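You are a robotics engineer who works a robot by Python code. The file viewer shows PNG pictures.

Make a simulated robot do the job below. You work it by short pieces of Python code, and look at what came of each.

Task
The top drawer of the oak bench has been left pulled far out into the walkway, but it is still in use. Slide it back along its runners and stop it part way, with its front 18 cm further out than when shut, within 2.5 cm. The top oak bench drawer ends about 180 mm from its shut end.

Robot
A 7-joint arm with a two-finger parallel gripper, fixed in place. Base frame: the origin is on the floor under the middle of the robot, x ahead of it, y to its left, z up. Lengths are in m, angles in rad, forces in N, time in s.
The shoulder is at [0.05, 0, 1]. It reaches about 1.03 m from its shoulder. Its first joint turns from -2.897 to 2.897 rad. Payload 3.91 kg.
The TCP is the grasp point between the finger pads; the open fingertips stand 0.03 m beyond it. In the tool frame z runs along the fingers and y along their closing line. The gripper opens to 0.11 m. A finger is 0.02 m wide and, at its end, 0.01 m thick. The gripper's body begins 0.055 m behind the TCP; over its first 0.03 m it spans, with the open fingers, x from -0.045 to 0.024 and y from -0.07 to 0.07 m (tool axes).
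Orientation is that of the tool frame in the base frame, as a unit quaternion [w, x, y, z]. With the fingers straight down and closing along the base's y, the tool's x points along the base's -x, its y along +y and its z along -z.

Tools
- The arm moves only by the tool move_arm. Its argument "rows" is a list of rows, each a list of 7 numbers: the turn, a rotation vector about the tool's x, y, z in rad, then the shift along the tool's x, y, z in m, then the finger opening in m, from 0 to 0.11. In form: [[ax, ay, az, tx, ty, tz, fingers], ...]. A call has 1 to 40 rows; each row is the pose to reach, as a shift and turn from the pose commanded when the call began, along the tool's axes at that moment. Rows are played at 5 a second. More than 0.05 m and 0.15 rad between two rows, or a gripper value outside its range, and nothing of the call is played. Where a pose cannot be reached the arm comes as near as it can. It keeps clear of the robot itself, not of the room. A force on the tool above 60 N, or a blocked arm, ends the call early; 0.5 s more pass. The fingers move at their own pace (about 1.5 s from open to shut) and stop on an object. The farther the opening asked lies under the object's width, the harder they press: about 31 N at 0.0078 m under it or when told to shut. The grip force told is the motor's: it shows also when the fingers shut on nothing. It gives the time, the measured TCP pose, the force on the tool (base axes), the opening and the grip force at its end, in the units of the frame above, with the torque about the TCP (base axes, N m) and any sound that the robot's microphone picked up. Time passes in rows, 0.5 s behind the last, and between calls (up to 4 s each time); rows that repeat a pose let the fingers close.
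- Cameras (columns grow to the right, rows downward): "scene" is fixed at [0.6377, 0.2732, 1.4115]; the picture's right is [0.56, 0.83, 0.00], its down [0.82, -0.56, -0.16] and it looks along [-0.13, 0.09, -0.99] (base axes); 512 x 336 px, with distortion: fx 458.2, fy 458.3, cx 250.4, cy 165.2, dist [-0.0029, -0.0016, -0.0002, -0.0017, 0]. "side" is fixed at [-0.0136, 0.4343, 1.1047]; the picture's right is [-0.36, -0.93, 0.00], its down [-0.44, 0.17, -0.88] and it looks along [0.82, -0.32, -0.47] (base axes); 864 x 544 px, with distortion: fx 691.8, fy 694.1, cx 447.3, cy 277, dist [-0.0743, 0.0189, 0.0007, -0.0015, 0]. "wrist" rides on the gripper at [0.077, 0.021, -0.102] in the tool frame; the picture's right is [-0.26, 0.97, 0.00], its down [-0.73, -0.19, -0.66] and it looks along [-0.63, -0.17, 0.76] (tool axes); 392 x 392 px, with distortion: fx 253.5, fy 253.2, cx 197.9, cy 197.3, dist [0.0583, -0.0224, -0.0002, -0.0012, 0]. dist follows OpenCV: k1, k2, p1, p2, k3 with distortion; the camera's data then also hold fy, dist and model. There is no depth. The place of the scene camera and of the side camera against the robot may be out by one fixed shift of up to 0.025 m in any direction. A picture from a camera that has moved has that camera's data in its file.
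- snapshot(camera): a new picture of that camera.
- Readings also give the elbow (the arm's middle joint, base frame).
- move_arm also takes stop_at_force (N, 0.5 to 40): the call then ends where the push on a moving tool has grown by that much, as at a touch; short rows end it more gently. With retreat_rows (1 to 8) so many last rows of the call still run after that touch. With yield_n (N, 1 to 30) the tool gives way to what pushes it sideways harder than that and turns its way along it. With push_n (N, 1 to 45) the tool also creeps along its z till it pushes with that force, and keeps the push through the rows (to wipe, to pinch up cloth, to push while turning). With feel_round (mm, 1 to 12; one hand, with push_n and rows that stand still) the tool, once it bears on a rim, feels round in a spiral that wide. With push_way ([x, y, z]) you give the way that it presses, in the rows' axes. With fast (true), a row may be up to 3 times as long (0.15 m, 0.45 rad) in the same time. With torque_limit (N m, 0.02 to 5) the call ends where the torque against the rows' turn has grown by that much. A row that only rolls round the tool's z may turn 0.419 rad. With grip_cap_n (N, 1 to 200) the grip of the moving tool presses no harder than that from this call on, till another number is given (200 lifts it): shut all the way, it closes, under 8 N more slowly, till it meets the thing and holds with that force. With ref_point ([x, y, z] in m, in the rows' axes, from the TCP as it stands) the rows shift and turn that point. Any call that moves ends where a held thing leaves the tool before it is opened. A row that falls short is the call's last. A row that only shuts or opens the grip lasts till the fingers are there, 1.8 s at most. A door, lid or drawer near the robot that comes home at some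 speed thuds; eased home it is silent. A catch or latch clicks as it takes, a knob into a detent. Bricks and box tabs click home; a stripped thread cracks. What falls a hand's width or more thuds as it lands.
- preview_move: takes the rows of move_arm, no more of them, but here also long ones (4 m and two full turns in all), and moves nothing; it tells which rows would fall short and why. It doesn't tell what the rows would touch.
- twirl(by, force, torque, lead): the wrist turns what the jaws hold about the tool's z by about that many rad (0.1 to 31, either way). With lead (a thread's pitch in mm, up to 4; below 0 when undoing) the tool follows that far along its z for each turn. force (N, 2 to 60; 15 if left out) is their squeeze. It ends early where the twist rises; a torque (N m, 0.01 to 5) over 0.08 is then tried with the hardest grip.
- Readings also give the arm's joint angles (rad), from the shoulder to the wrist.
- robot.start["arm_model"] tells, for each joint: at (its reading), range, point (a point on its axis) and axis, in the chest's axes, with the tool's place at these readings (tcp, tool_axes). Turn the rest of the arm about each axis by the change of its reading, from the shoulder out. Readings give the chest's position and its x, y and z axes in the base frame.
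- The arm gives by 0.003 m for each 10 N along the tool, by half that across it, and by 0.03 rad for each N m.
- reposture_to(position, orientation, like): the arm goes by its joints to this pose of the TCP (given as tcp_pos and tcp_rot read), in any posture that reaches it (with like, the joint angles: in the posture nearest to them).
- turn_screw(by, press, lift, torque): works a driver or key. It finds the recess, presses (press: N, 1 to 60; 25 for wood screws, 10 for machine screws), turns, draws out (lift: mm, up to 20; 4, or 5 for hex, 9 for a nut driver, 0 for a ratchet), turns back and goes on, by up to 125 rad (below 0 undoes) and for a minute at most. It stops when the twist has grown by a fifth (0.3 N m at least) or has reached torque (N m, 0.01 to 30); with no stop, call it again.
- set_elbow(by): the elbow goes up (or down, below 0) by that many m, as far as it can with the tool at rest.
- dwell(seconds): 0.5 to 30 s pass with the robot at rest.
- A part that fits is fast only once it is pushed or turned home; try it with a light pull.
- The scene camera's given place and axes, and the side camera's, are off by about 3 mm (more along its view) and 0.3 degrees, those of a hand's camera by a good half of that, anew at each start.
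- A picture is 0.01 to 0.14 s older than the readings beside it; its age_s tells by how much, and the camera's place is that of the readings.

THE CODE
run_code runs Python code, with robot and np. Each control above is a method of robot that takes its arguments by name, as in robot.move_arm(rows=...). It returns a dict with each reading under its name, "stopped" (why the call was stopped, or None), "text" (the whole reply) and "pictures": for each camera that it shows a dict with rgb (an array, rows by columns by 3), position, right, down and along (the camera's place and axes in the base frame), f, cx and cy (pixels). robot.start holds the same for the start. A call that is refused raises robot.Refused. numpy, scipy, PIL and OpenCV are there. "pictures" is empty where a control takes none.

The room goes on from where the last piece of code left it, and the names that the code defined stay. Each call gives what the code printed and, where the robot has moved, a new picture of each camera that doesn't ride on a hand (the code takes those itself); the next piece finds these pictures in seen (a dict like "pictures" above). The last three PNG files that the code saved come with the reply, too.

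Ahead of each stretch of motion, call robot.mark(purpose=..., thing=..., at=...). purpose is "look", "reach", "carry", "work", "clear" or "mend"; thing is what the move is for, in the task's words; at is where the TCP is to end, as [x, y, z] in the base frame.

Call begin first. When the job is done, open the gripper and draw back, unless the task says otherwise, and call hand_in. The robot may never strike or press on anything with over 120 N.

Request:
begin()

```text
The code runs in /workdir/runs/start0.
t: 0.0
tcp_pos: [0.5795, 0.2089, 0.86]
tcp_rot: [0.001, 0.0, 1.0, 0.0]
wrist_force: [0.5, 0.8, 0.5]
moment: [0.0, -0.02, 0.02]
gripper_width: 0.11
gripper_force: 0.1
joint angles: [-0.365, 0.586, 0.016, 1.798, -0.012, 0.757, 0.387]
elbow: [0.2955, 0.0963, 1.328]
chest position: [0.0004, 0.0008, 0.9994]
chest axes: [[1.0, 0.0, -0.0001], [0.0, 1.0, -0.0001], [0.0001, 0.0001, 1.0]]
at 0 s; pictures: scene, side
```

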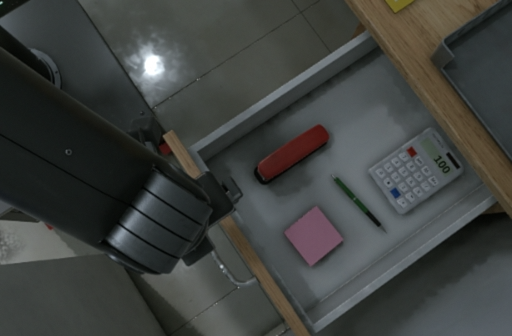

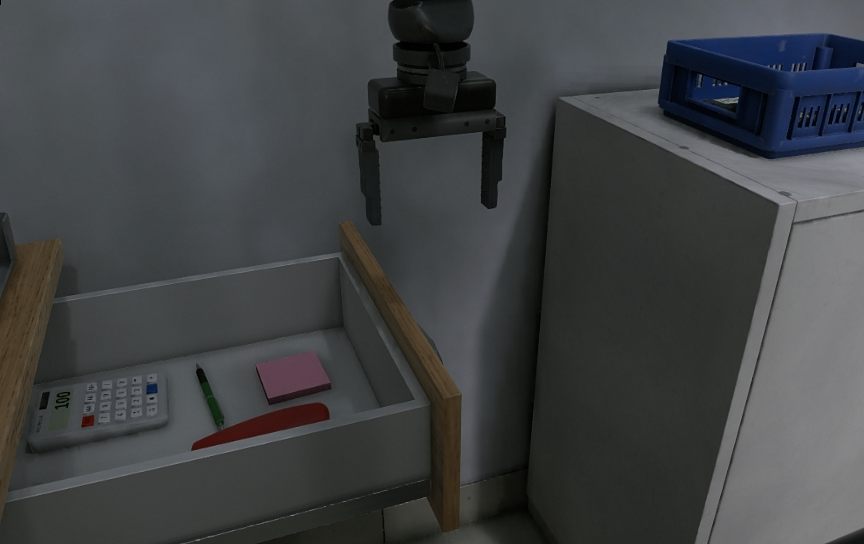

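```python
from PIL import Image
print(robot.start.keys())
for k,v in robot.start['pictures'].items():
    print(k,{a:b for a,b in v.items() if a!='rgb'})
print(robot.start['arm_model'])
w=robot.snapshot(camera='wrist')
print(w['text'])
print({a:b for a,b in w['pictures']['wrist'].items() if a!='rgb'})
P=robot.start['pictures']
Image.fromarray(P['scene']['rgb']).resize((1536,1008),Image.LANCZOS).save('scene.png')
Image.fromarray(P['side']['rgb']).resize((1728,1088),Image.LANCZOS).save('side.png')
Image.fromarray(w['pictures']['wrist']['rgb']).resize((1176,1176),Image.LANCZOS).save('wrist.png')
```

```text
dict_keys(['stopped', 'text', 't', 'tcp_pos', 'tcp_rot', 'wrist_force', 'moment', 'gripper_width', 'gripper_force', 'joint angles', 'elbow', 'chest position', 'chest axes', 'pictures', 'arm_model'])
scene {'position': array([0.6377, 0.2732, 1.4115]), 'right': array([0.5647, 0.8253, 0.    ]), 'down': array([ 0.8152, -0.5578, -0.1559]), 'along': array([-0.1286,  0.088 , -0.9878]), 'f': 458.2, 'cx': 250.4, 'cy': 165.2, 'fy': 458.3, 'dist': array([-0.0029, -0.0016, -0.0002, -0.0017,  0.    ]), 'model': 'radial', 'age_s': 0.104}
wrist {'position': array([0.5014, 0.2294, 0.9636]), 'right': array([ 0.2566,  0.9665, -0.001 ]), 'down': array([ 0.7302, -0.1931,  0.6554]), 'along': array([ 0.6332, -0.1688, -0.7553]), 'f': 253.5, 'cx': 197.9, 'cy': 197.3, 'fy': 253.2, 'dist': array([ 0.0583, -0.0224, -0.0002, -0.0012,  0.    ]), 'model': 'radial', 'age_s': 0.014}
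side {'position': array([-0.0136,  0.4343,  1.1047]), 'right': array([-0.3575, -0.9339,  0.    ]), 'down': array([-0.4405,  0.1686, -0.8818]), 'along': array([ 0.8235, -0.3153, -0.4717]), 'f': 691.8, 'cx': 447.3, 'cy': 277.0, 'fy': 694.1, 'dist': array([-0.0743,  0.0189,  0.0007, -0.0015,  0.    ]), 'model': 'radial', 'age_s': 0.046}
{'at': [-0.36477, 0.58556, 0.01588, 1.79821, -0.01274, 0.75782, 0.38711], 'range': [[-2.86234, 2.86234], [-1.46608, 2.05949], [-2.56563, 2.56563], [0.03491, 2.56563], [-2.86234, 2.86234], [-2.00713, 2.00713], [-3.00197, 3.00197]], 'point': [[0.0499, 0.0, -0.1798], [0.0499, -0.0001, 0.0002], [0.115, 0.0248, 0.1053], [0.2974, 0.0951, 0.3284], [0.4057, 0.1387, 0.2627], [0.5788, 0.2093, 0.0652], [0.5788, 0.2093, -0.0048]], 'axis': [[0.0001, 0.0001, -1.0], [-0.3567, 0.9342, 0.0], [0.5163, 0.1971, 0.8334], [-0.369, 0.9294, 0.0088], [0.6366, 0.2596, -0.7262], [-0.3775, 0.926, 0.0001], [0.0001, 0.0001, -1.0]], 'slides': [False, False, False, False, False, False, False], 'tcp': [0.5789, 0.2093, -0.1398], 'tool_axes': [[-1.0, 0.0001, -0.0001], [0.0001, 1.0, 0.0001], [0.0001, 0.0001, -1.0]]}
taken
{'position': array([0.5014, 0.2294, 0.9636]), 'right': array([ 0.2566,  0.9665, -0.001 ]), 'down': array([ 0.7302, -0.1931,  0.6554]), 'along': array([ 0.6332, -0.1688, -0.7553]), 'f': 253.5, 'cx': 197.9, 'cy': 197.3, 'fy': 253.2, 'dist': array([ 0.0583, -0.0224, -0.0002, -0.0012,  0.    ]), 'model': 'radial', 'age_s': 0.014}
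at 0 s; pictures: scene.png, side.png, wrist.png
```

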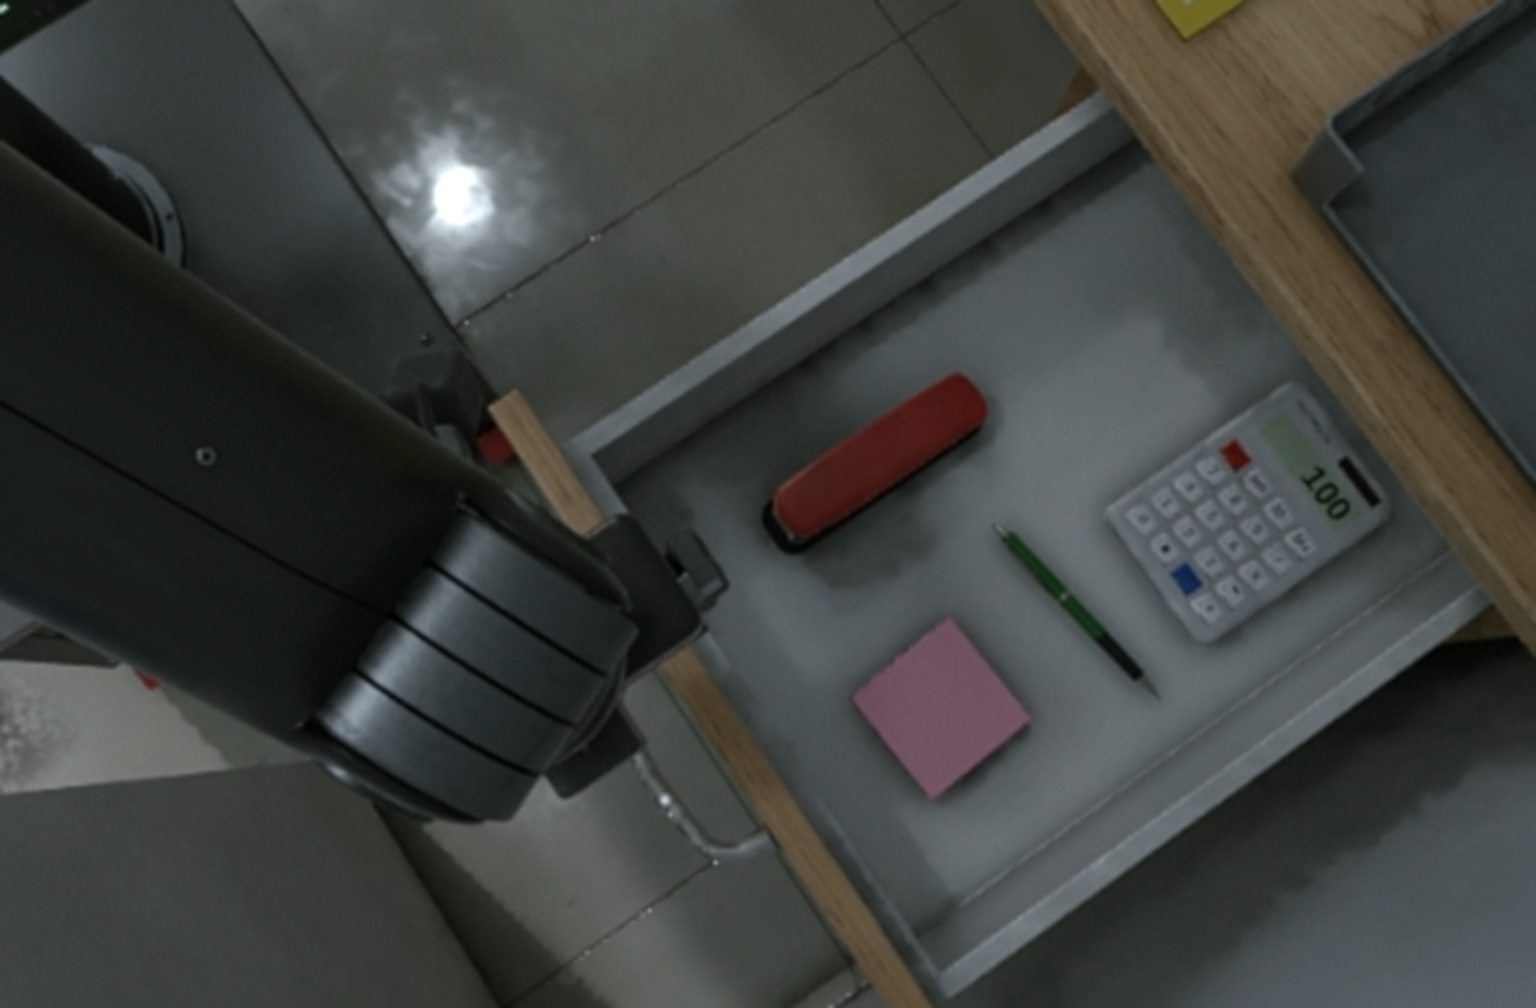

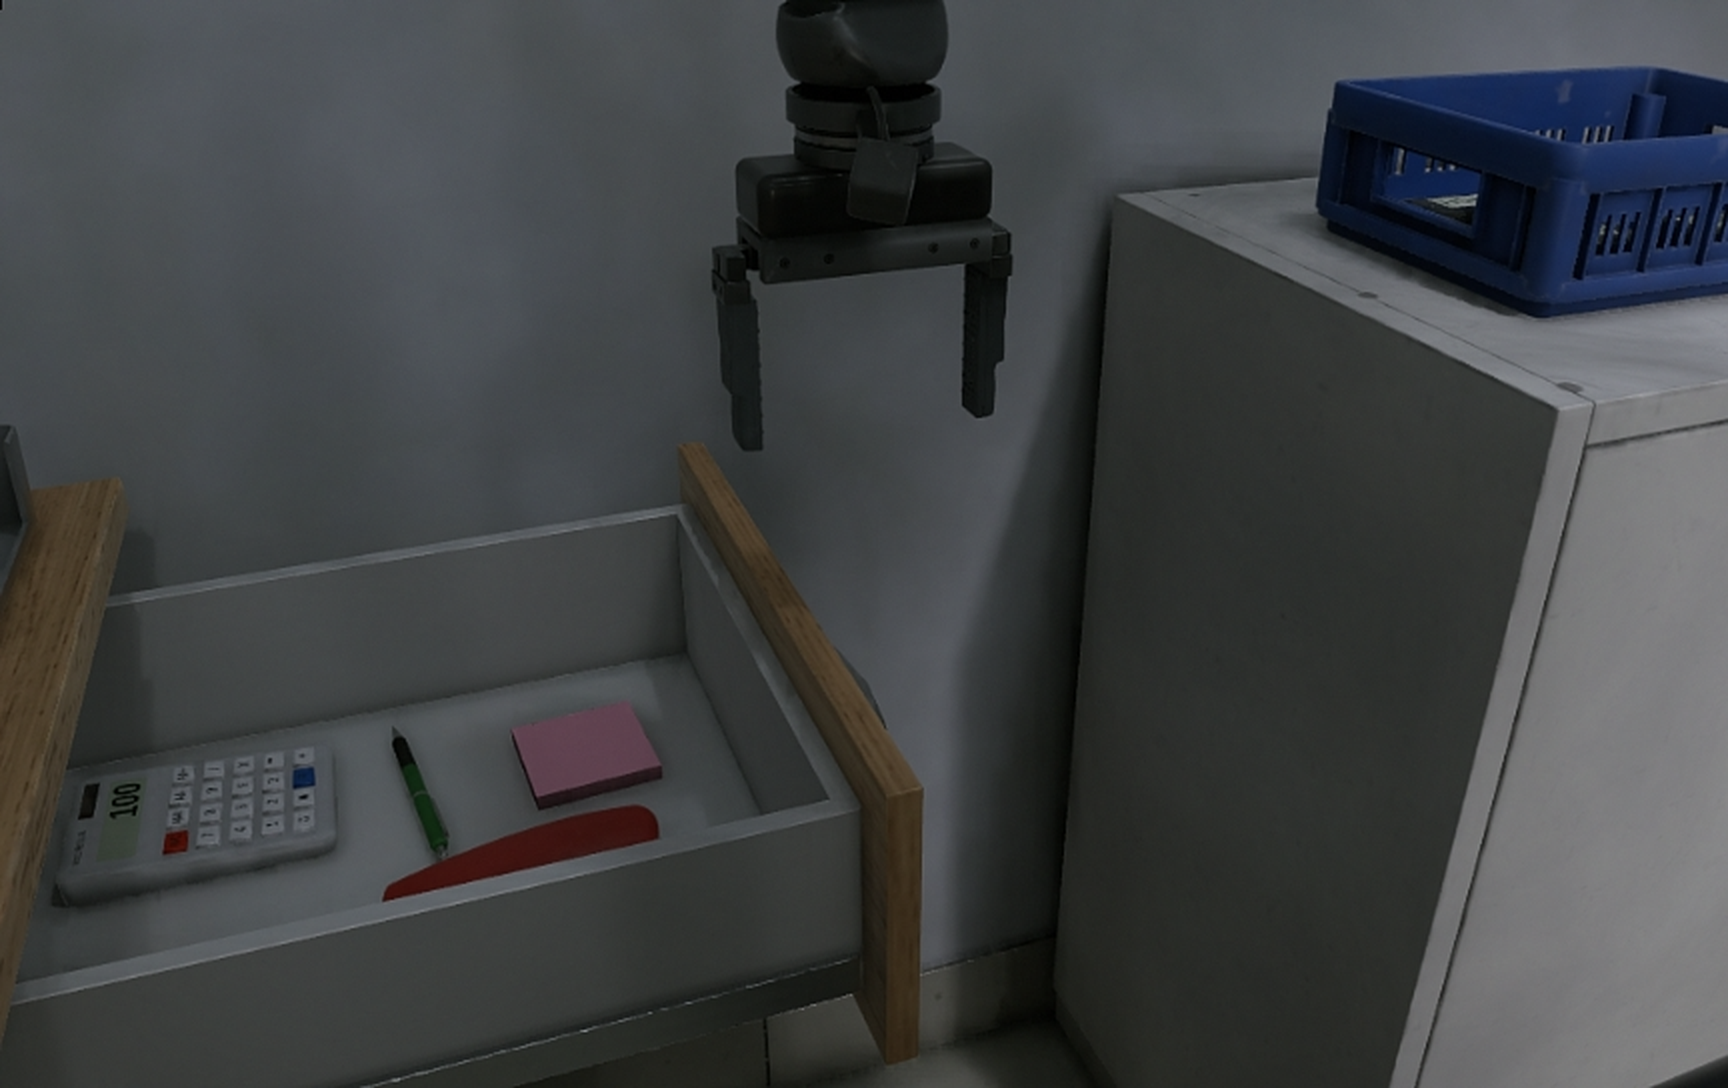

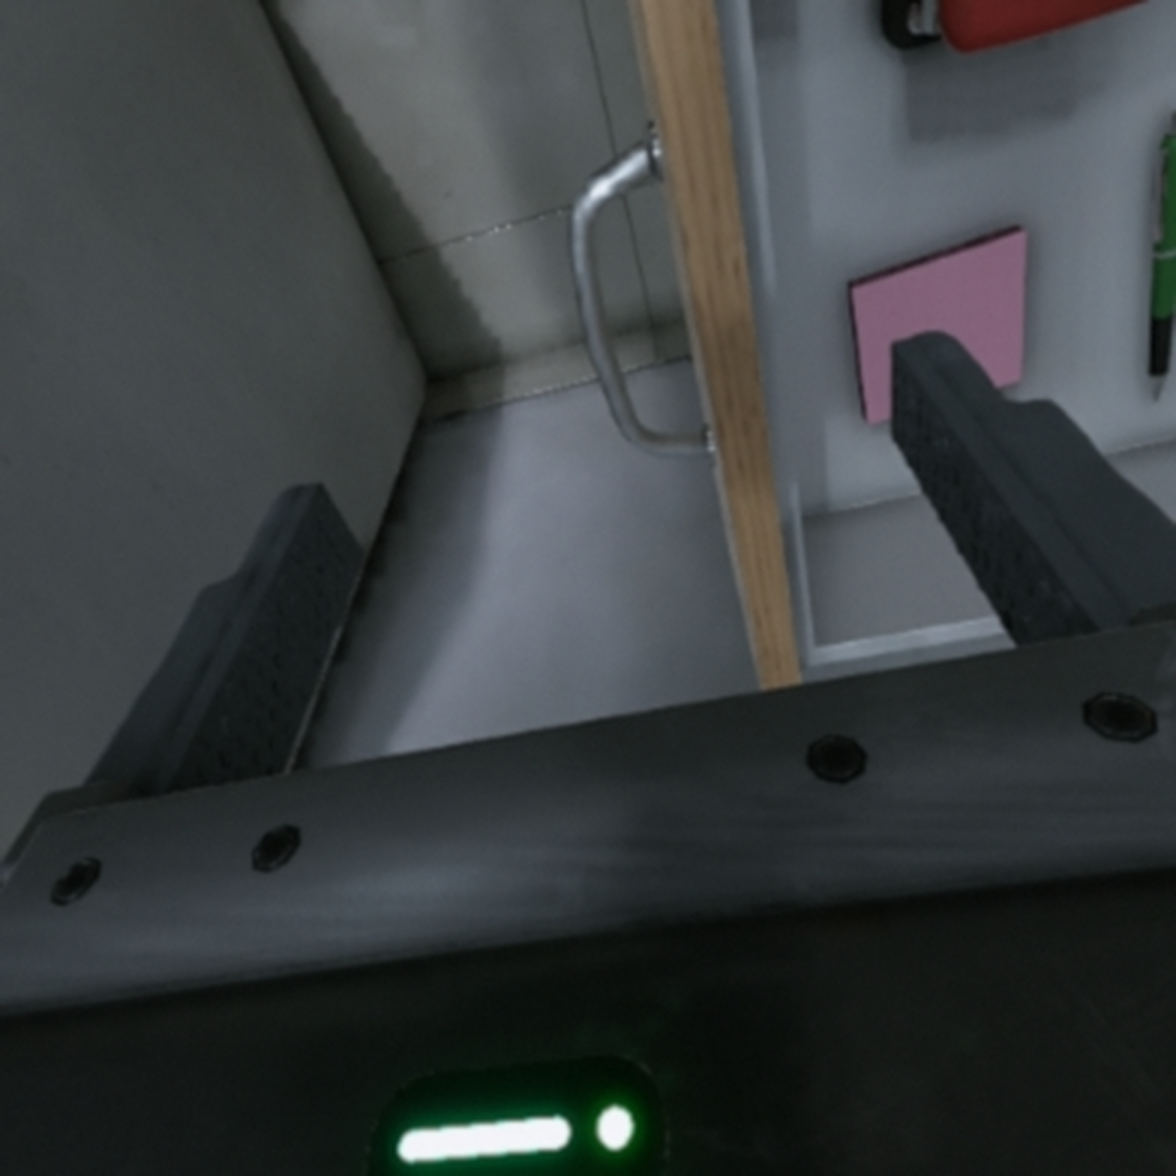

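```python
import cv2
from scipy.spatial.transform import Rotation as Ro
def KD(c): return np.array([[c['f'],0,c['cx']],[0,c['fy'],c['cy']],[0,0,1.]]),np.array(c['dist'],float)
def ray(c,uv):
    K,D=KD(c)
    p=cv2.undistortPoints(np.array([[uv]],float),K,D)[0,0]
    d=p[0]*c['right']+p[1]*c['down']+c['along']
    return np.array(c['position']),d/np.linalg.norm(d)
def proj(c,X):
    K,D=KD(c)
    R=np.array([c['right'],c['down'],c['along']])
    Y=(np.atleast_2d(X)-c['position'])@R.T
    return cv2.projectPoints(Y.astype(float),np.zeros(3),np.zeros(3),K,D)[0][:,0]
def tri(*obs):
    A=np.zeros((3,3));b=np.zeros(3)
    rs=[ray(c,uv) for c,uv in obs]
    for o,d in rs:
        M=np.eye(3)-np.outer(d,d);A+=M;b+=M@o
    X=np.linalg.solve(A,b)
    return X.round(4),[round(float(np.linalg.norm(np.cross(X-o,d))),4) for o,d in rs]
def onpl(c,uv,ax,val):
    o,d=ray(c,uv);return (o+d*(val-o[ax])/d[ax]).round(4)
def crop(c,box,s,name,gain=1.0,gamma=1.0):
    x0,y0,x1,y1=box
    a=c['rgb'][y0:y1,x0:x1].astype(float)/255
    a=np.clip(a*gain,0,1)**gamma
    a=cv2.resize((a*255).astype(np.uint8),None,fx=s,fy=s,interpolation=cv2.INTER_CUBIC)
    a=np.ascontiguousarray(a)
    st=10 if (x1-x0)<=200 else 20
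    for x in range((x0//st+1)*st,x1,st):
        px=int((x-x0+.5)*s);cv2.line(a,(px,0),(px,8),(255,255,0),1);cv2.putText(a,str(x),(px-12,22),0,.4,(255,255,0),1)
    for y in range((y0//st+1)*st,y1,st):
        py=int((y-y0+.5)*s);cv2.line(a,(0,py),(8,py),(255,255,0),1);cv2.putText(a,str(y),(10,py+4),0,.4,(255,255,0),1)
    Image.fromarray(a).save(name)
S0=P['scene'];D0=P['side'];W0=w['pictures']['wrist']
crop(S0,(320,0,420,70),12,'a.png',1.5,.7)
crop(S0,(440,160,512,240),12,'b.png',1.5,.7)
crop(D0,(0,200,140,544),4,'c.png',1.5,.7)
```

```text
at 0 s; pictures: a.png, b.png, c.png
```

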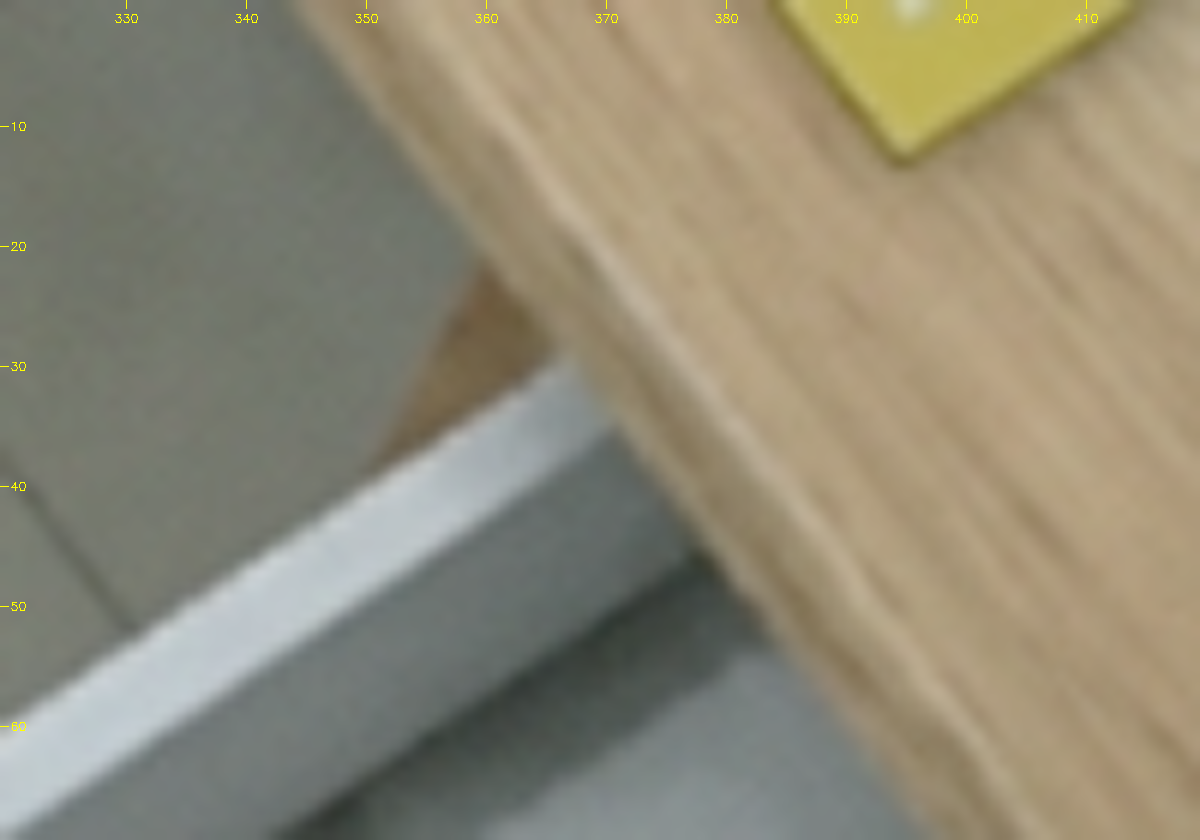

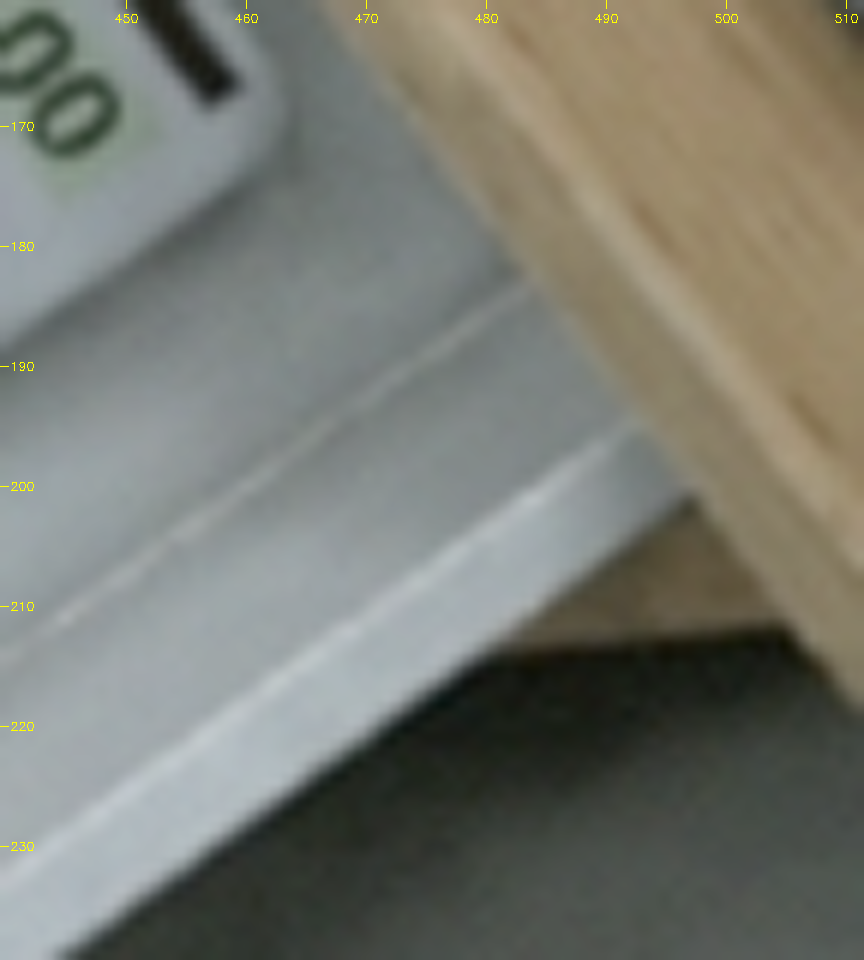

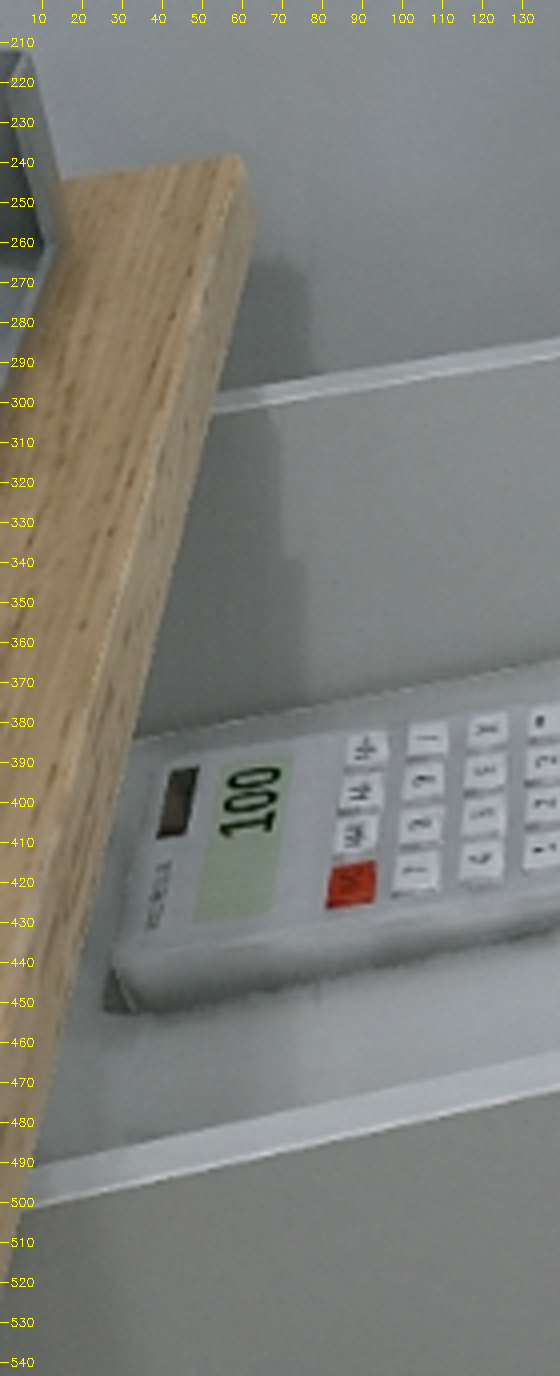

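```python
crop(S0,(140,110,360,336),5,'a.png',1.5,.7)
crop(D0,(240,180,520,544),4,'b.png',1.5,.7)
crop(W0,(170,0,392,240),5,'c.png',1.5,.7)
```

```text
at 0 s; pictures: a.png, b.png, c.png
```

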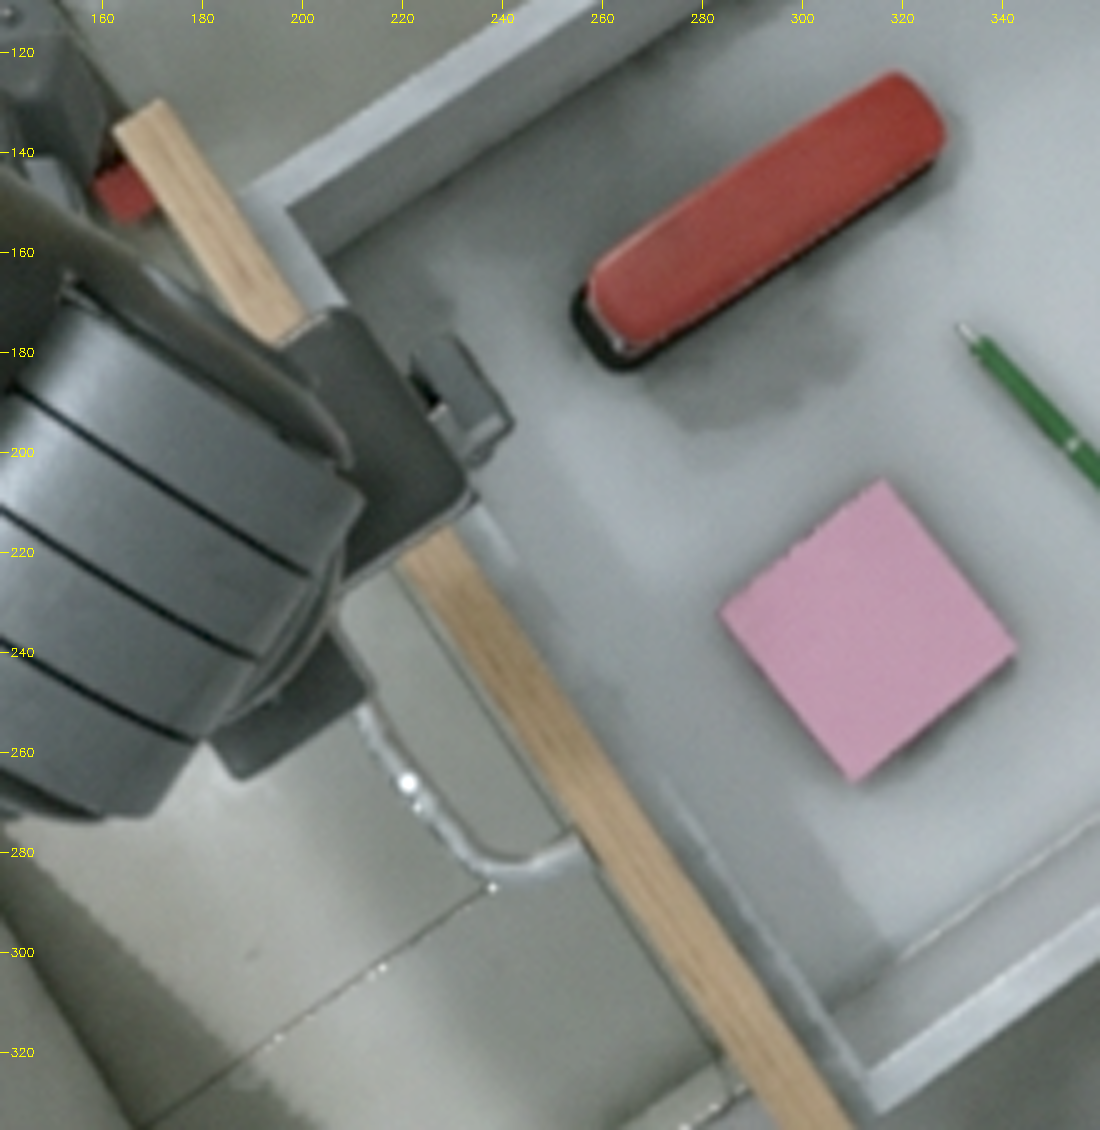

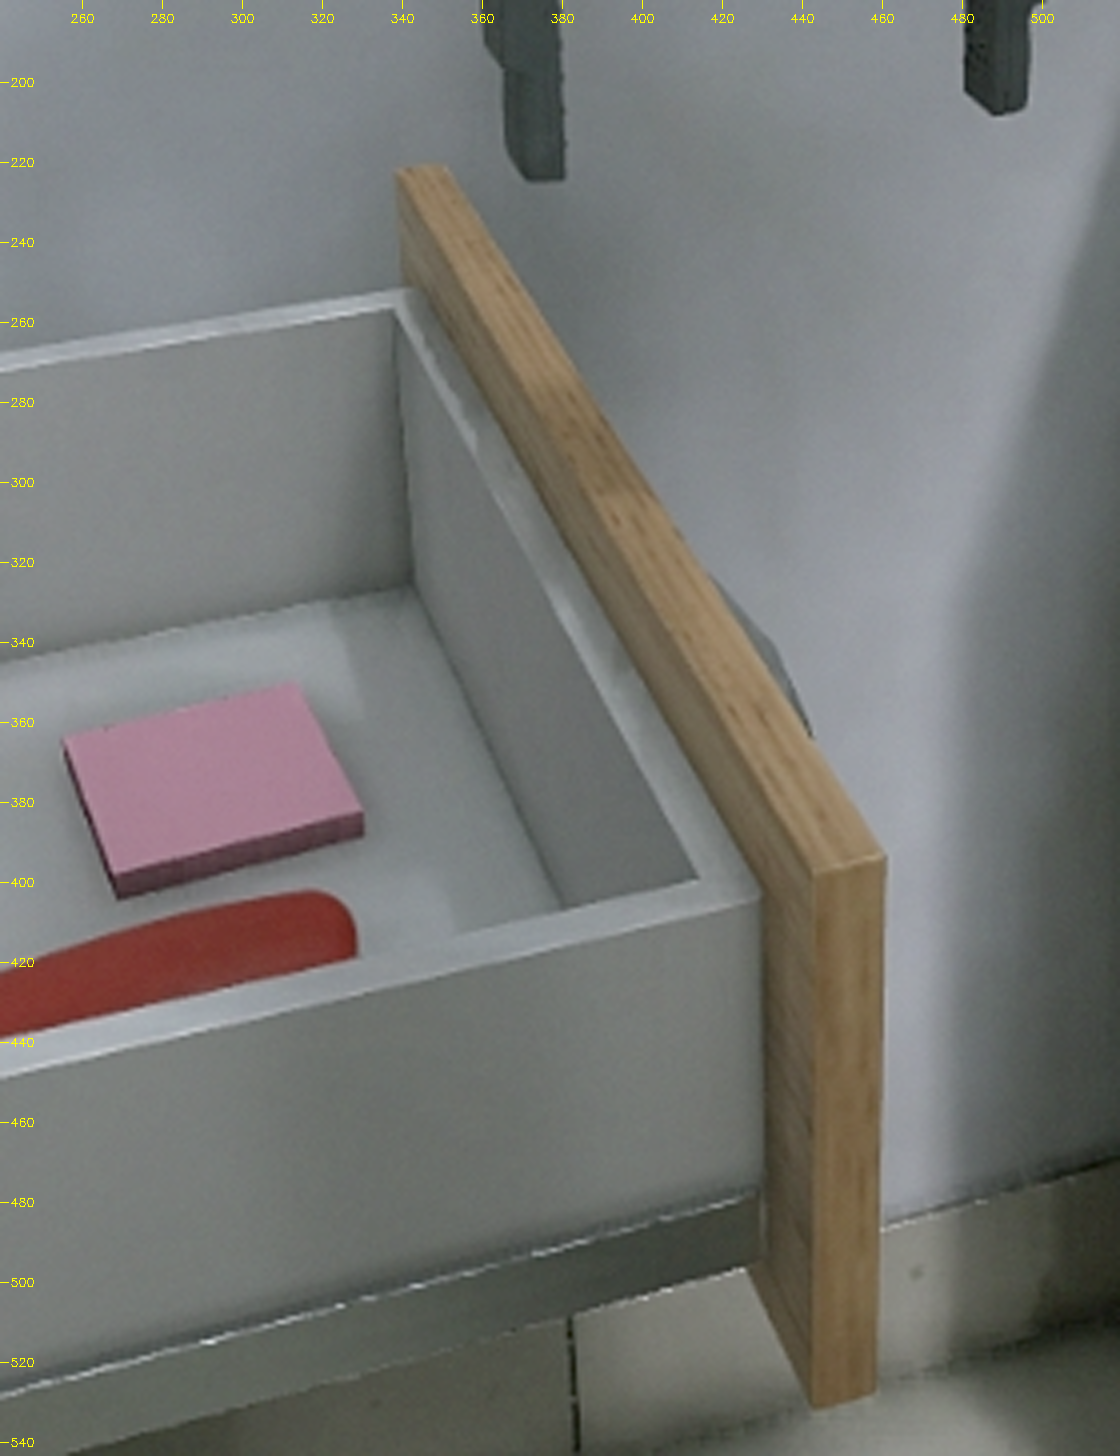

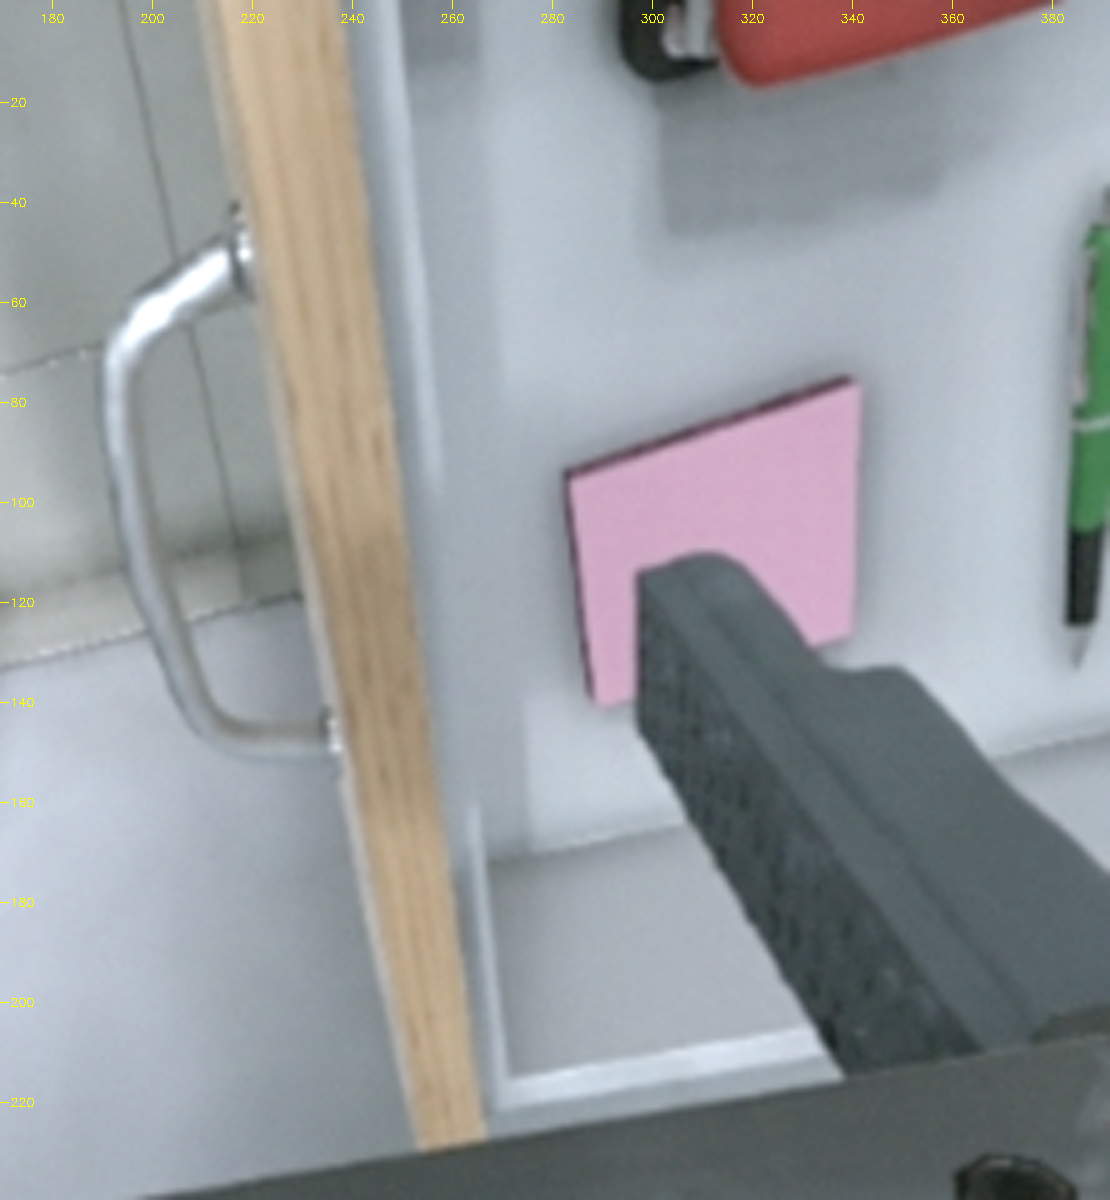

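```python
pts={'f_near_out':((162.1,135.1),(461,393.3),None),
'f_near_in':((171.7,129.1),(443.3,396.5),None),
'box_near':((196.9,150.9),(414,398.8),None),
'box_far':((312.5,324.5),(337.8,256.5),(271.1,215.1)),
'p1':((283.5,231.7),(330.3,382.3),(283.5,95.3)),
'p2':((315.9,205.1),(268,398.5),(341.5,75.7)),
'p3':((342.9,239.5),(255,364.5),(339.7,126.5)),
'p4':((310.1,266.3),(314,349.8),(288.7,141.1)),
'pentip':((386,232.5),(196,363),(385,133)),
'red':((411.3,151.5),(87.5,420.5),None),
'blue':((395,192.3),(151.5,388),None)}
for k,(a,b,c) in pts.items():
    X,e=tri((S0,a),(D0,b));print(k,X,e, (proj(W0,X)[0].round(1),c) if c else '')
tcp=np.array(robot.start['tcp_pos'])
for dy in(0.055,0.065,-0.055,-0.065):
    for dx in (-.01,.01):
        print(dx,dy,proj(D0,tcp+[dx,dy,-.03]).round(1),proj(W0,tcp+[dx,dy,-.03]).round(1),proj(S0,tcp+[dx,dy,-.03]).round(1))
crop(D0,(340,60,520,240),6,'b.png',2,.7)
```

```text
f_near_out [0.4351 0.2495 0.7302] [0.0002, 0.0002] 
f_near_in [0.4355 0.2662 0.731 ] [0.0002, 0.0002] 
box_near [0.4786 0.2795 0.7006] [0.0003, 0.0003] 
box_far [0.7959 0.2777 0.7008] [0.0004, 0.0004] (array([280.7, 219.9]), (271.1, 215.1))
p1 [0.6621 0.3261 0.6038] [0.0004, 0.0004] (array([295. ,  98.7]), (283.5, 95.3))
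p2 [0.6565 0.4004 0.604 ] [0.0002, 0.0002] (array([354.2,  79. ]), (341.5, 75.7))
p3 [0.7319 0.4052 0.6031] [0.0008, 0.0008] (array([350.3, 129.6]), (339.7, 126.5))
p4 [0.7364 0.3305 0.6044] [0.0, 0.0] (array([298.4, 144.4]), (288.7, 141.1))
pentip [0.7652 0.4751 0.6006] [0.0008, 0.0008] (array([396.6, 137. ]), (385, 133))
red [0.6749 0.595  0.6125] [0.0006, 0.0006] 
blue [0.7168 0.5277 0.6097] [0.0004, 0.0004] 
-0.01 0.055 [[395.9 231.7]] [[292.4 114.8]] [[214.  196.9]]
0.01 0.055 [[389.9 223.8]] [[292.9 146.7]] [[222.8 209.9]]
-0.01 0.065 [[385.9 233.2]] [[312.1 109.9]] [[220.6 192.4]]
0.01 0.065 [[380.1 225.3]] [[310.9 142.6]] [[229.4 205.4]]
-0.01 -0.055 [[500.1 215.6]] [[107.5 159.4]] [[140.7 246.5]]
0.01 -0.055 [[492.  208.4]] [[122.3 184.3]] [[149.3 260. ]]
-0.01 -0.065 [[509.1 214.2]] [[ 92.7 162.8]] [[133.9 251.1]]
0.01 -0.065 [[500.8 207.1]] [[108.4 187.3]] [[142.5 264.7]]
at 0 s; pictures: b.png
```

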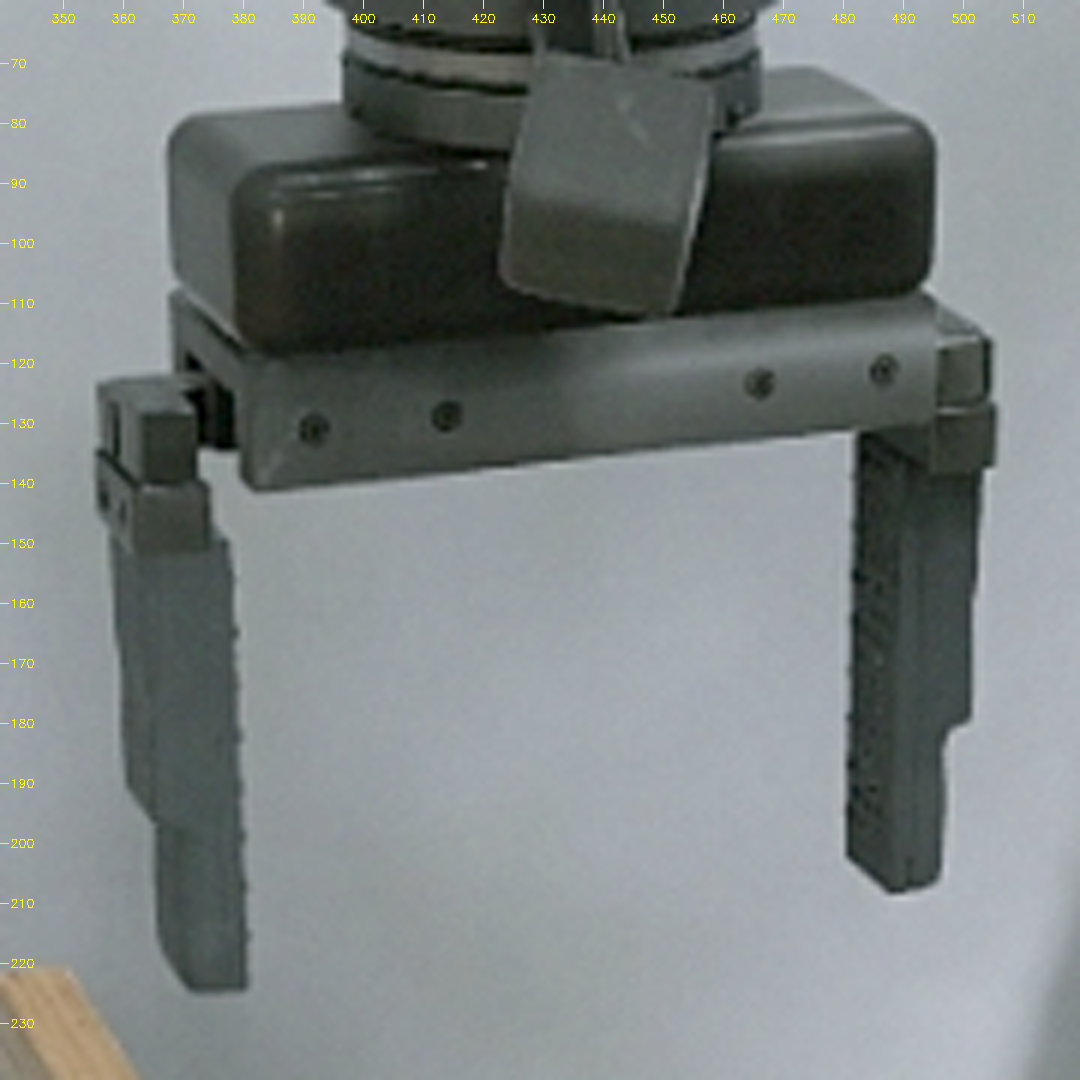

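```python
from scipy.optimize import least_squares
def sh(c,s):
    d=dict(c);d['position']=np.array(c['position'])+s;return d
def res(s):
    r=[]
    for k,(a,b,c) in pts.items():
        if c:
            X,_=tri((S0,a),(D0,b)); r+=list(proj(W0,X+s)[0]-c)
    for off,uv in [((-.01,.055),(380.5,224.5)),((-.01,-.055),(488,208.3)),((.01,-.055),(480.6,202))]:
        r+=list(proj(sh(D0,s),tcp+[*off,-.03])[0]-uv)
    return r
o=least_squares(res,np.zeros(3));print(o.x,np.round(o.fun,1))
SH=o.x;S=sh(S0,SH);D=sh(D0,SH)
for k,(a,b,c) in pts.items(): print(k,tri((S,a),(D,b)))
zt=tri((S,pts['f_near_out'][0]),(D,pts['f_near_out'][1]))[0][2]
print('front far out',onpl(D,(351,220.8),2,zt),'in',onpl(D,(338.5,222),2,zt))
xn=tri((S,pts['f_near_out'][0]),(D,pts['f_near_out'][1]))[0][0]
print('front bottom',onpl(D,(458.5,527.5),0,xn))
print('handle far foot',tri((S,(255,278.5)),(W0,(236,147))))
print('handle far bend',tri((S,(238,283)),(W0,(211.5,145))))
for z in (.64,.65,.66,.67,.68):
    print(z,'W',[onpl(W0,u,2,z) for u in [(219,51),(194,70),(196,105),(211.5,145),(236,147)]])
    print(z,'S',[onpl(S,u,2,z) for u in [(211,251),(221,266),(238,283),(255,278.5)]])
    print(z,'D',[onpl(D,u,2,z) for u in [(418,324),(432,340),(442,362)]])
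# bench top edge
for z in (.72,.73,.74,.75,.76,.77):
    print(z,'top S',[onpl(S,u,2,z) for u in [(353,0),(404,70),(475,160),(511,207)]],'D',[onpl(D,u,2,z) for u in [(59,239),(0,463)]])
    print(z,'low S',[onpl(S,u,2,z) for u in [(344,0),(397,70),(466,160),(511,219)]],'D',[onpl(D,u,2,z) for u in [(63,259),(0,518)]])
```

```text
[-0.00496939 -0.0123924  -0.00776168] [-0.3  0.3  0.8  0.3  0.4  0.3 -0.2 -0.1  0.1  0.   0.4  0.7  1.2 -0.3
 -0.9  0.  -1.3 -0.7]
f_near_out (array([0.4301, 0.2371, 0.7224]), [0.0002, 0.0002])
f_near_in (array([0.4306, 0.2538, 0.7232]), [0.0002, 0.0002])
box_near (array([0.4736, 0.2671, 0.6929]), [0.0003, 0.0003])
box_far (array([0.7909, 0.2653, 0.693 ]), [0.0004, 0.0004])
p1 (array([0.6571, 0.3137, 0.5961]), [0.0004, 0.0004])
p2 (array([0.6515, 0.388 , 0.5963]), [0.0002, 0.0002])
p3 (array([0.7269, 0.3928, 0.5953]), [0.0008, 0.0008])
p4 (array([0.7315, 0.3181, 0.5967]), [0.0, 0.0])
pentip (array([0.7602, 0.4627, 0.5928]), [0.0008, 0.0008])
red (array([0.67  , 0.5826, 0.6047]), [0.0006, 0.0006])
blue (array([0.7118, 0.5153, 0.6019]), [0.0004, 0.0004])
front far out [0.8323 0.2358 0.7224] in [0.8344 0.2526 0.7224]
front bottom [0.4301 0.238  0.5557]
handle far foot (array([0.6906, 0.2323, 0.6464]), [0.0022, 0.0022])
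handle far bend (array([0.6816, 0.2023, 0.6405]), [0.0009, 0.0009])
0.64 W [array([0.5701, 0.2353, 0.64  ]), array([0.5814, 0.2032, 0.64  ]), array([0.6211, 0.1948, 0.64  ]), array([0.6819, 0.2013, 0.64  ]), array([0.6941, 0.2346, 0.64  ])]
0.64 S [array([0.6143, 0.1952, 0.64  ]), array([0.6436, 0.1954, 0.64  ]), array([0.6816, 0.2031, 0.64  ]), array([0.6913, 0.2299, 0.64  ])]
0.64 D [array([0.6769, 0.1946, 0.64  ]), array([0.6368, 0.1906, 0.64  ]), array([0.5901, 0.1953, 0.64  ])]
0.65 W [array([0.568 , 0.2351, 0.65  ]), array([0.5789, 0.204 , 0.65  ]), array([0.6174, 0.1959, 0.65  ]), array([0.6763, 0.2022, 0.65  ]), array([0.6881, 0.2345, 0.65  ])]
0.65 S [array([0.6146, 0.1961, 0.65  ]), array([0.6434, 0.1962, 0.65  ]), array([0.681 , 0.2039, 0.65  ]), array([0.6906, 0.2303, 0.65  ])]
0.65 D [array([0.6617, 0.1996, 0.65  ]), array([0.6225, 0.1956, 0.65  ]), array([0.5767, 0.2003, 0.65  ])]
0.66 W [array([0.5659, 0.2349, 0.66  ]), array([0.5765, 0.2048, 0.66  ]), array([0.6137, 0.197 , 0.66  ]), array([0.6707, 0.2031, 0.66  ]), array([0.6822, 0.2343, 0.66  ])]
0.66 S [array([0.6148, 0.1969, 0.66  ]), array([0.6433, 0.1971, 0.66  ]), array([0.6803, 0.2046, 0.66  ]), array([0.6898, 0.2307, 0.66  ])]
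0.66 D [array([0.6464, 0.2046, 0.66  ]), array([0.6081, 0.2007, 0.66  ]), array([0.5634, 0.2052, 0.66  ])]
0.67 W [array([0.5637, 0.2347, 0.67  ]), array([0.574 , 0.2057, 0.67  ]), array([0.61 , 0.198, 0.67 ]), array([0.6651, 0.2039, 0.67  ]), array([0.6762, 0.2341, 0.67  ])]
0.67 S [array([0.6151, 0.1978, 0.67  ]), array([0.6432, 0.1979, 0.67  ]), array([0.6797, 0.2054, 0.67  ]), array([0.689 , 0.2311, 0.67  ])]
0.67 D [array([0.6312, 0.2096, 0.67  ]), array([0.5938, 0.2058, 0.67  ]), array([0.5501, 0.2102, 0.67  ])]
0.68 W [array([0.5616, 0.2345, 0.68  ]), array([0.5715, 0.2065, 0.68  ]), array([0.6063, 0.1991, 0.68  ]), array([0.6595, 0.2048, 0.68  ]), array([0.6703, 0.234 , 0.68  ])]
0.68 S [array([0.6153, 0.1987, 0.68  ]), array([0.643 , 0.1988, 0.68  ]), array([0.679 , 0.2061, 0.68  ]), array([0.6883, 0.2315, 0.68  ])]
0.68 D [array([0.616 , 0.2145, 0.68  ]), array([0.5795, 0.2108, 0.68  ]), array([0.5368, 0.2152, 0.68  ])]
0.72 top S [array([0.4155, 0.6091, 0.72  ]), array([0.5551, 0.6053, 0.72  ]), array([0.7297, 0.6077, 0.72  ]), array([0.816 , 0.6076, 0.72  ])] D [array([0.9216, 0.6095, 0.72  ]), array([0.4769, 0.6083, 0.72  ])]
0.72 low S [array([0.4073, 0.5972, 0.72  ]), array([0.5489, 0.5962, 0.72  ]), array([0.722 , 0.5963, 0.72  ]), array([0.8298, 0.5963, 0.72  ])] D [array([0.8543, 0.5979, 0.72  ]), array([0.4139, 0.5986, 0.72  ])]
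0.73 top S [array([0.4186, 0.604 , 0.73  ]), array([0.5563, 0.6003, 0.73  ]), array([0.7283, 0.6026, 0.73  ]), array([0.8133, 0.6025, 0.73  ])] D [array([0.8966, 0.6045, 0.73  ]), array([0.4637, 0.6034, 0.73  ])]
0.73 low S [array([0.4106, 0.5923, 0.73  ]), array([0.5502, 0.5913, 0.73  ]), array([0.7207, 0.5914, 0.73  ]), array([0.8269, 0.5913, 0.73  ])] D [array([0.8311, 0.5932, 0.73  ]), array([0.4024, 0.5939, 0.73  ])]
0.74 top S [array([0.4218, 0.5989, 0.74  ]), array([0.5574, 0.5952, 0.74  ]), array([0.7269, 0.5975, 0.74  ]), array([0.8106, 0.5975, 0.74  ])] D [array([0.8717, 0.5996, 0.74  ]), array([0.4506, 0.5985, 0.74  ])]
0.74 low S [array([0.4139, 0.5873, 0.74  ]), array([0.5514, 0.5864, 0.74  ]), array([0.7194, 0.5865, 0.74  ]), array([0.824 , 0.5864, 0.74  ])] D [array([0.808 , 0.5886, 0.74  ]), array([0.3909, 0.5892, 0.74  ])]
0.75 top S [array([0.425 , 0.5938, 0.75  ]), array([0.5585, 0.5902, 0.75  ]), array([0.7255, 0.5924, 0.75  ]), array([0.8079, 0.5924, 0.75  ])] D [array([0.8468, 0.5946, 0.75  ]), array([0.4374, 0.5935, 0.75  ])]
0.75 low S [array([0.4172, 0.5824, 0.75  ]), array([0.5526, 0.5815, 0.75  ]), array([0.7181, 0.5816, 0.75  ]), array([0.8211, 0.5815, 0.75  ])] D [array([0.7848, 0.5839, 0.75  ]), array([0.3794, 0.5845, 0.75  ])]
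0.76 top S [array([0.4282, 0.5888, 0.76  ]), array([0.5597, 0.5851, 0.76  ]), array([0.7241, 0.5874, 0.76  ]), array([0.8052, 0.5873, 0.76  ])] D [array([0.8218, 0.5896, 0.76  ]), array([0.4243, 0.5886, 0.76  ])]
0.76 low S [array([0.4205, 0.5775, 0.76  ]), array([0.5538, 0.5766, 0.76  ]), array([0.7168, 0.5767, 0.76  ]), array([0.8183, 0.5766, 0.76  ])] D [array([0.7617, 0.5792, 0.76  ]), array([0.368 , 0.5798, 0.76  ])]
0.77 top S [array([0.4314, 0.5837, 0.77  ]), array([0.5608, 0.5801, 0.77  ]), array([0.7226, 0.5823, 0.77  ]), array([0.8026, 0.5822, 0.77  ])] D [array([0.7969, 0.5846, 0.77  ]), array([0.4111, 0.5836, 0.77  ])]
0.77 low S [array([0.4238, 0.5726, 0.77  ]), array([0.5551, 0.5717, 0.77  ]), array([0.7155, 0.5718, 0.77  ]), array([0.8154, 0.5717, 0.77  ])] D [array([0.7385, 0.5746, 0.77  ]), array([0.3565, 0.5752, 0.77  ])]
at 0 s; pictures: none, as the robot has not moved
```

```python
from scipy.ndimage import map_coordinates
def edge(c,a,b,half=3,n=12,ch=None):
    a=np.array(a,float);b=np.array(b,float);t=(b-a)/np.linalg.norm(b-a);nn=np.array([-t[1],t[0]])
    im=c['rgb'].astype(float)
    g=im.mean(2) if ch is None else im@np.array(ch)
    out=[]
    for s in np.linspace(0,1,n):
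        p=a+(b-a)*s;u=np.arange(-half,half+.01,.1)
        v=np.mean([map_coordinates(g,[p[1]+u*nn[1]+k*t[1],p[0]+u*nn[0]+k*t[0]],order=3) for k in(-1,0,1)],0)
        d=np.abs(np.gradient(v));d=np.where(d>.5*d.max(),d,0)
        out.append(p+nn*(u*d).sum()/d.sum())
    return np.array(out)
e1=edge(S,(358,24),(352,35),ch=(1,-.5,-.5),n=6);e2=edge(S,(502,212),(484,213.7),n=6)
for e in(e1,e2):
    print(e.round(1))
    for y in(.59,.60,.61,.62,.63,.64):
        Q=np.array([onpl(S,u,1,y) for u in e]);print(y,Q[:,0].round(4),Q[[0,-1],2])
# drawer sides direction
for a,b in[((200,141),(355,36)),((322,327),(480,213))]:
    e=edge(S,a,b,n=6);print(np.array([onpl(S,u,2,.693) for u in e]))
# cabinet
for z in(.8,.85,.9):
    print(z,[onpl(D,u,2,z) for u in[(558,97),(779,204)]])
print('floor', onpl(D,(528,508),2,0), onpl(W0,(141,128),2,0),onpl(W0,(87,0),2,0),onpl(S,(125,268),2,0),onpl(S,(167,335),2,0))
```

```text
[[357.8  23.9]
 [356.6  26.1]
 [355.4  28.3]
 [354.   30.4]
 [353.3  32.8]
 [352.6  35.3]]
0.59 [0.4532 0.4532 0.4529 0.4524 0.4532 0.4541] [0.7224 0.6824]
0.6 [0.4477 0.4477 0.4475 0.4469 0.4477 0.4486] [0.7017 0.6605]
0.61 [0.4423 0.4423 0.442  0.4414 0.4423 0.4432] [0.681  0.6386]
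0.62 [0.4368 0.4368 0.4366 0.4359 0.4368 0.4378] [0.6603 0.6167]
0.63 [0.4314 0.4314 0.4311 0.4304 0.4314 0.4324] [0.6396 0.5948]
0.64 [0.4259 0.4259 0.4256 0.425  0.4259 0.4269] [0.6189 0.5729]
[[502.  211.6]
 [498.4 212.1]
 [494.8 212.5]
 [491.2 212.9]
 [487.6 213.1]
 [483.8 212. ]]
0.59 [0.8126 0.8127 0.8127 0.8128 0.8126 0.8098] [0.7242 0.6741]
0.6 [0.818  0.8182 0.8182 0.8183 0.818  0.8152] [0.7035 0.6519]
0.61 [0.8235 0.8237 0.8236 0.8238 0.8235 0.8206] [0.6829 0.6297]
0.62 [0.8289 0.8291 0.8291 0.8292 0.829  0.826 ] [0.6622 0.6076]
0.63 [0.8344 0.8346 0.8346 0.8347 0.8344 0.8313] [0.6416 0.5854]
0.64 [0.8399 0.8401 0.84   0.8402 0.8399 0.8367] [0.621  0.5632]
[[0.4611 0.2802 0.693 ]
 [0.461  0.3398 0.693 ]
 [0.4612 0.4004 0.693 ]
 [0.4613 0.4618 0.693 ]
 [0.4612 0.5243 0.693 ]
 [0.4615 0.5877 0.693 ]]
[[0.8032 0.2746 0.693 ]
 [0.8031 0.3329 0.693 ]
 [0.8033 0.3921 0.693 ]
 [0.8033 0.4522 0.693 ]
 [0.8036 0.5134 0.693 ]
 [0.8038 0.5755 0.693 ]]
0.8 [array([ 1.066 , -0.2061,  0.8   ]), array([ 0.5296, -0.2005,  0.8   ])]
0.85 [array([ 0.8834, -0.1004,  0.85  ]), array([ 0.4373, -0.0957,  0.85  ])]
0.9 [array([0.7007, 0.0054, 0.9   ]), array([0.345 , 0.0091, 0.9   ])]
floor [ 0.8865 -0.105   0.    ] [ 0.8915 -0.113   0.    ] [ 0.4811 -0.1036  0.    ] [ 0.4953 -0.0997  0.    ] [ 0.7279 -0.0999  0.    ]
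at 0 s; pictures: none, as the robot has not moved
```

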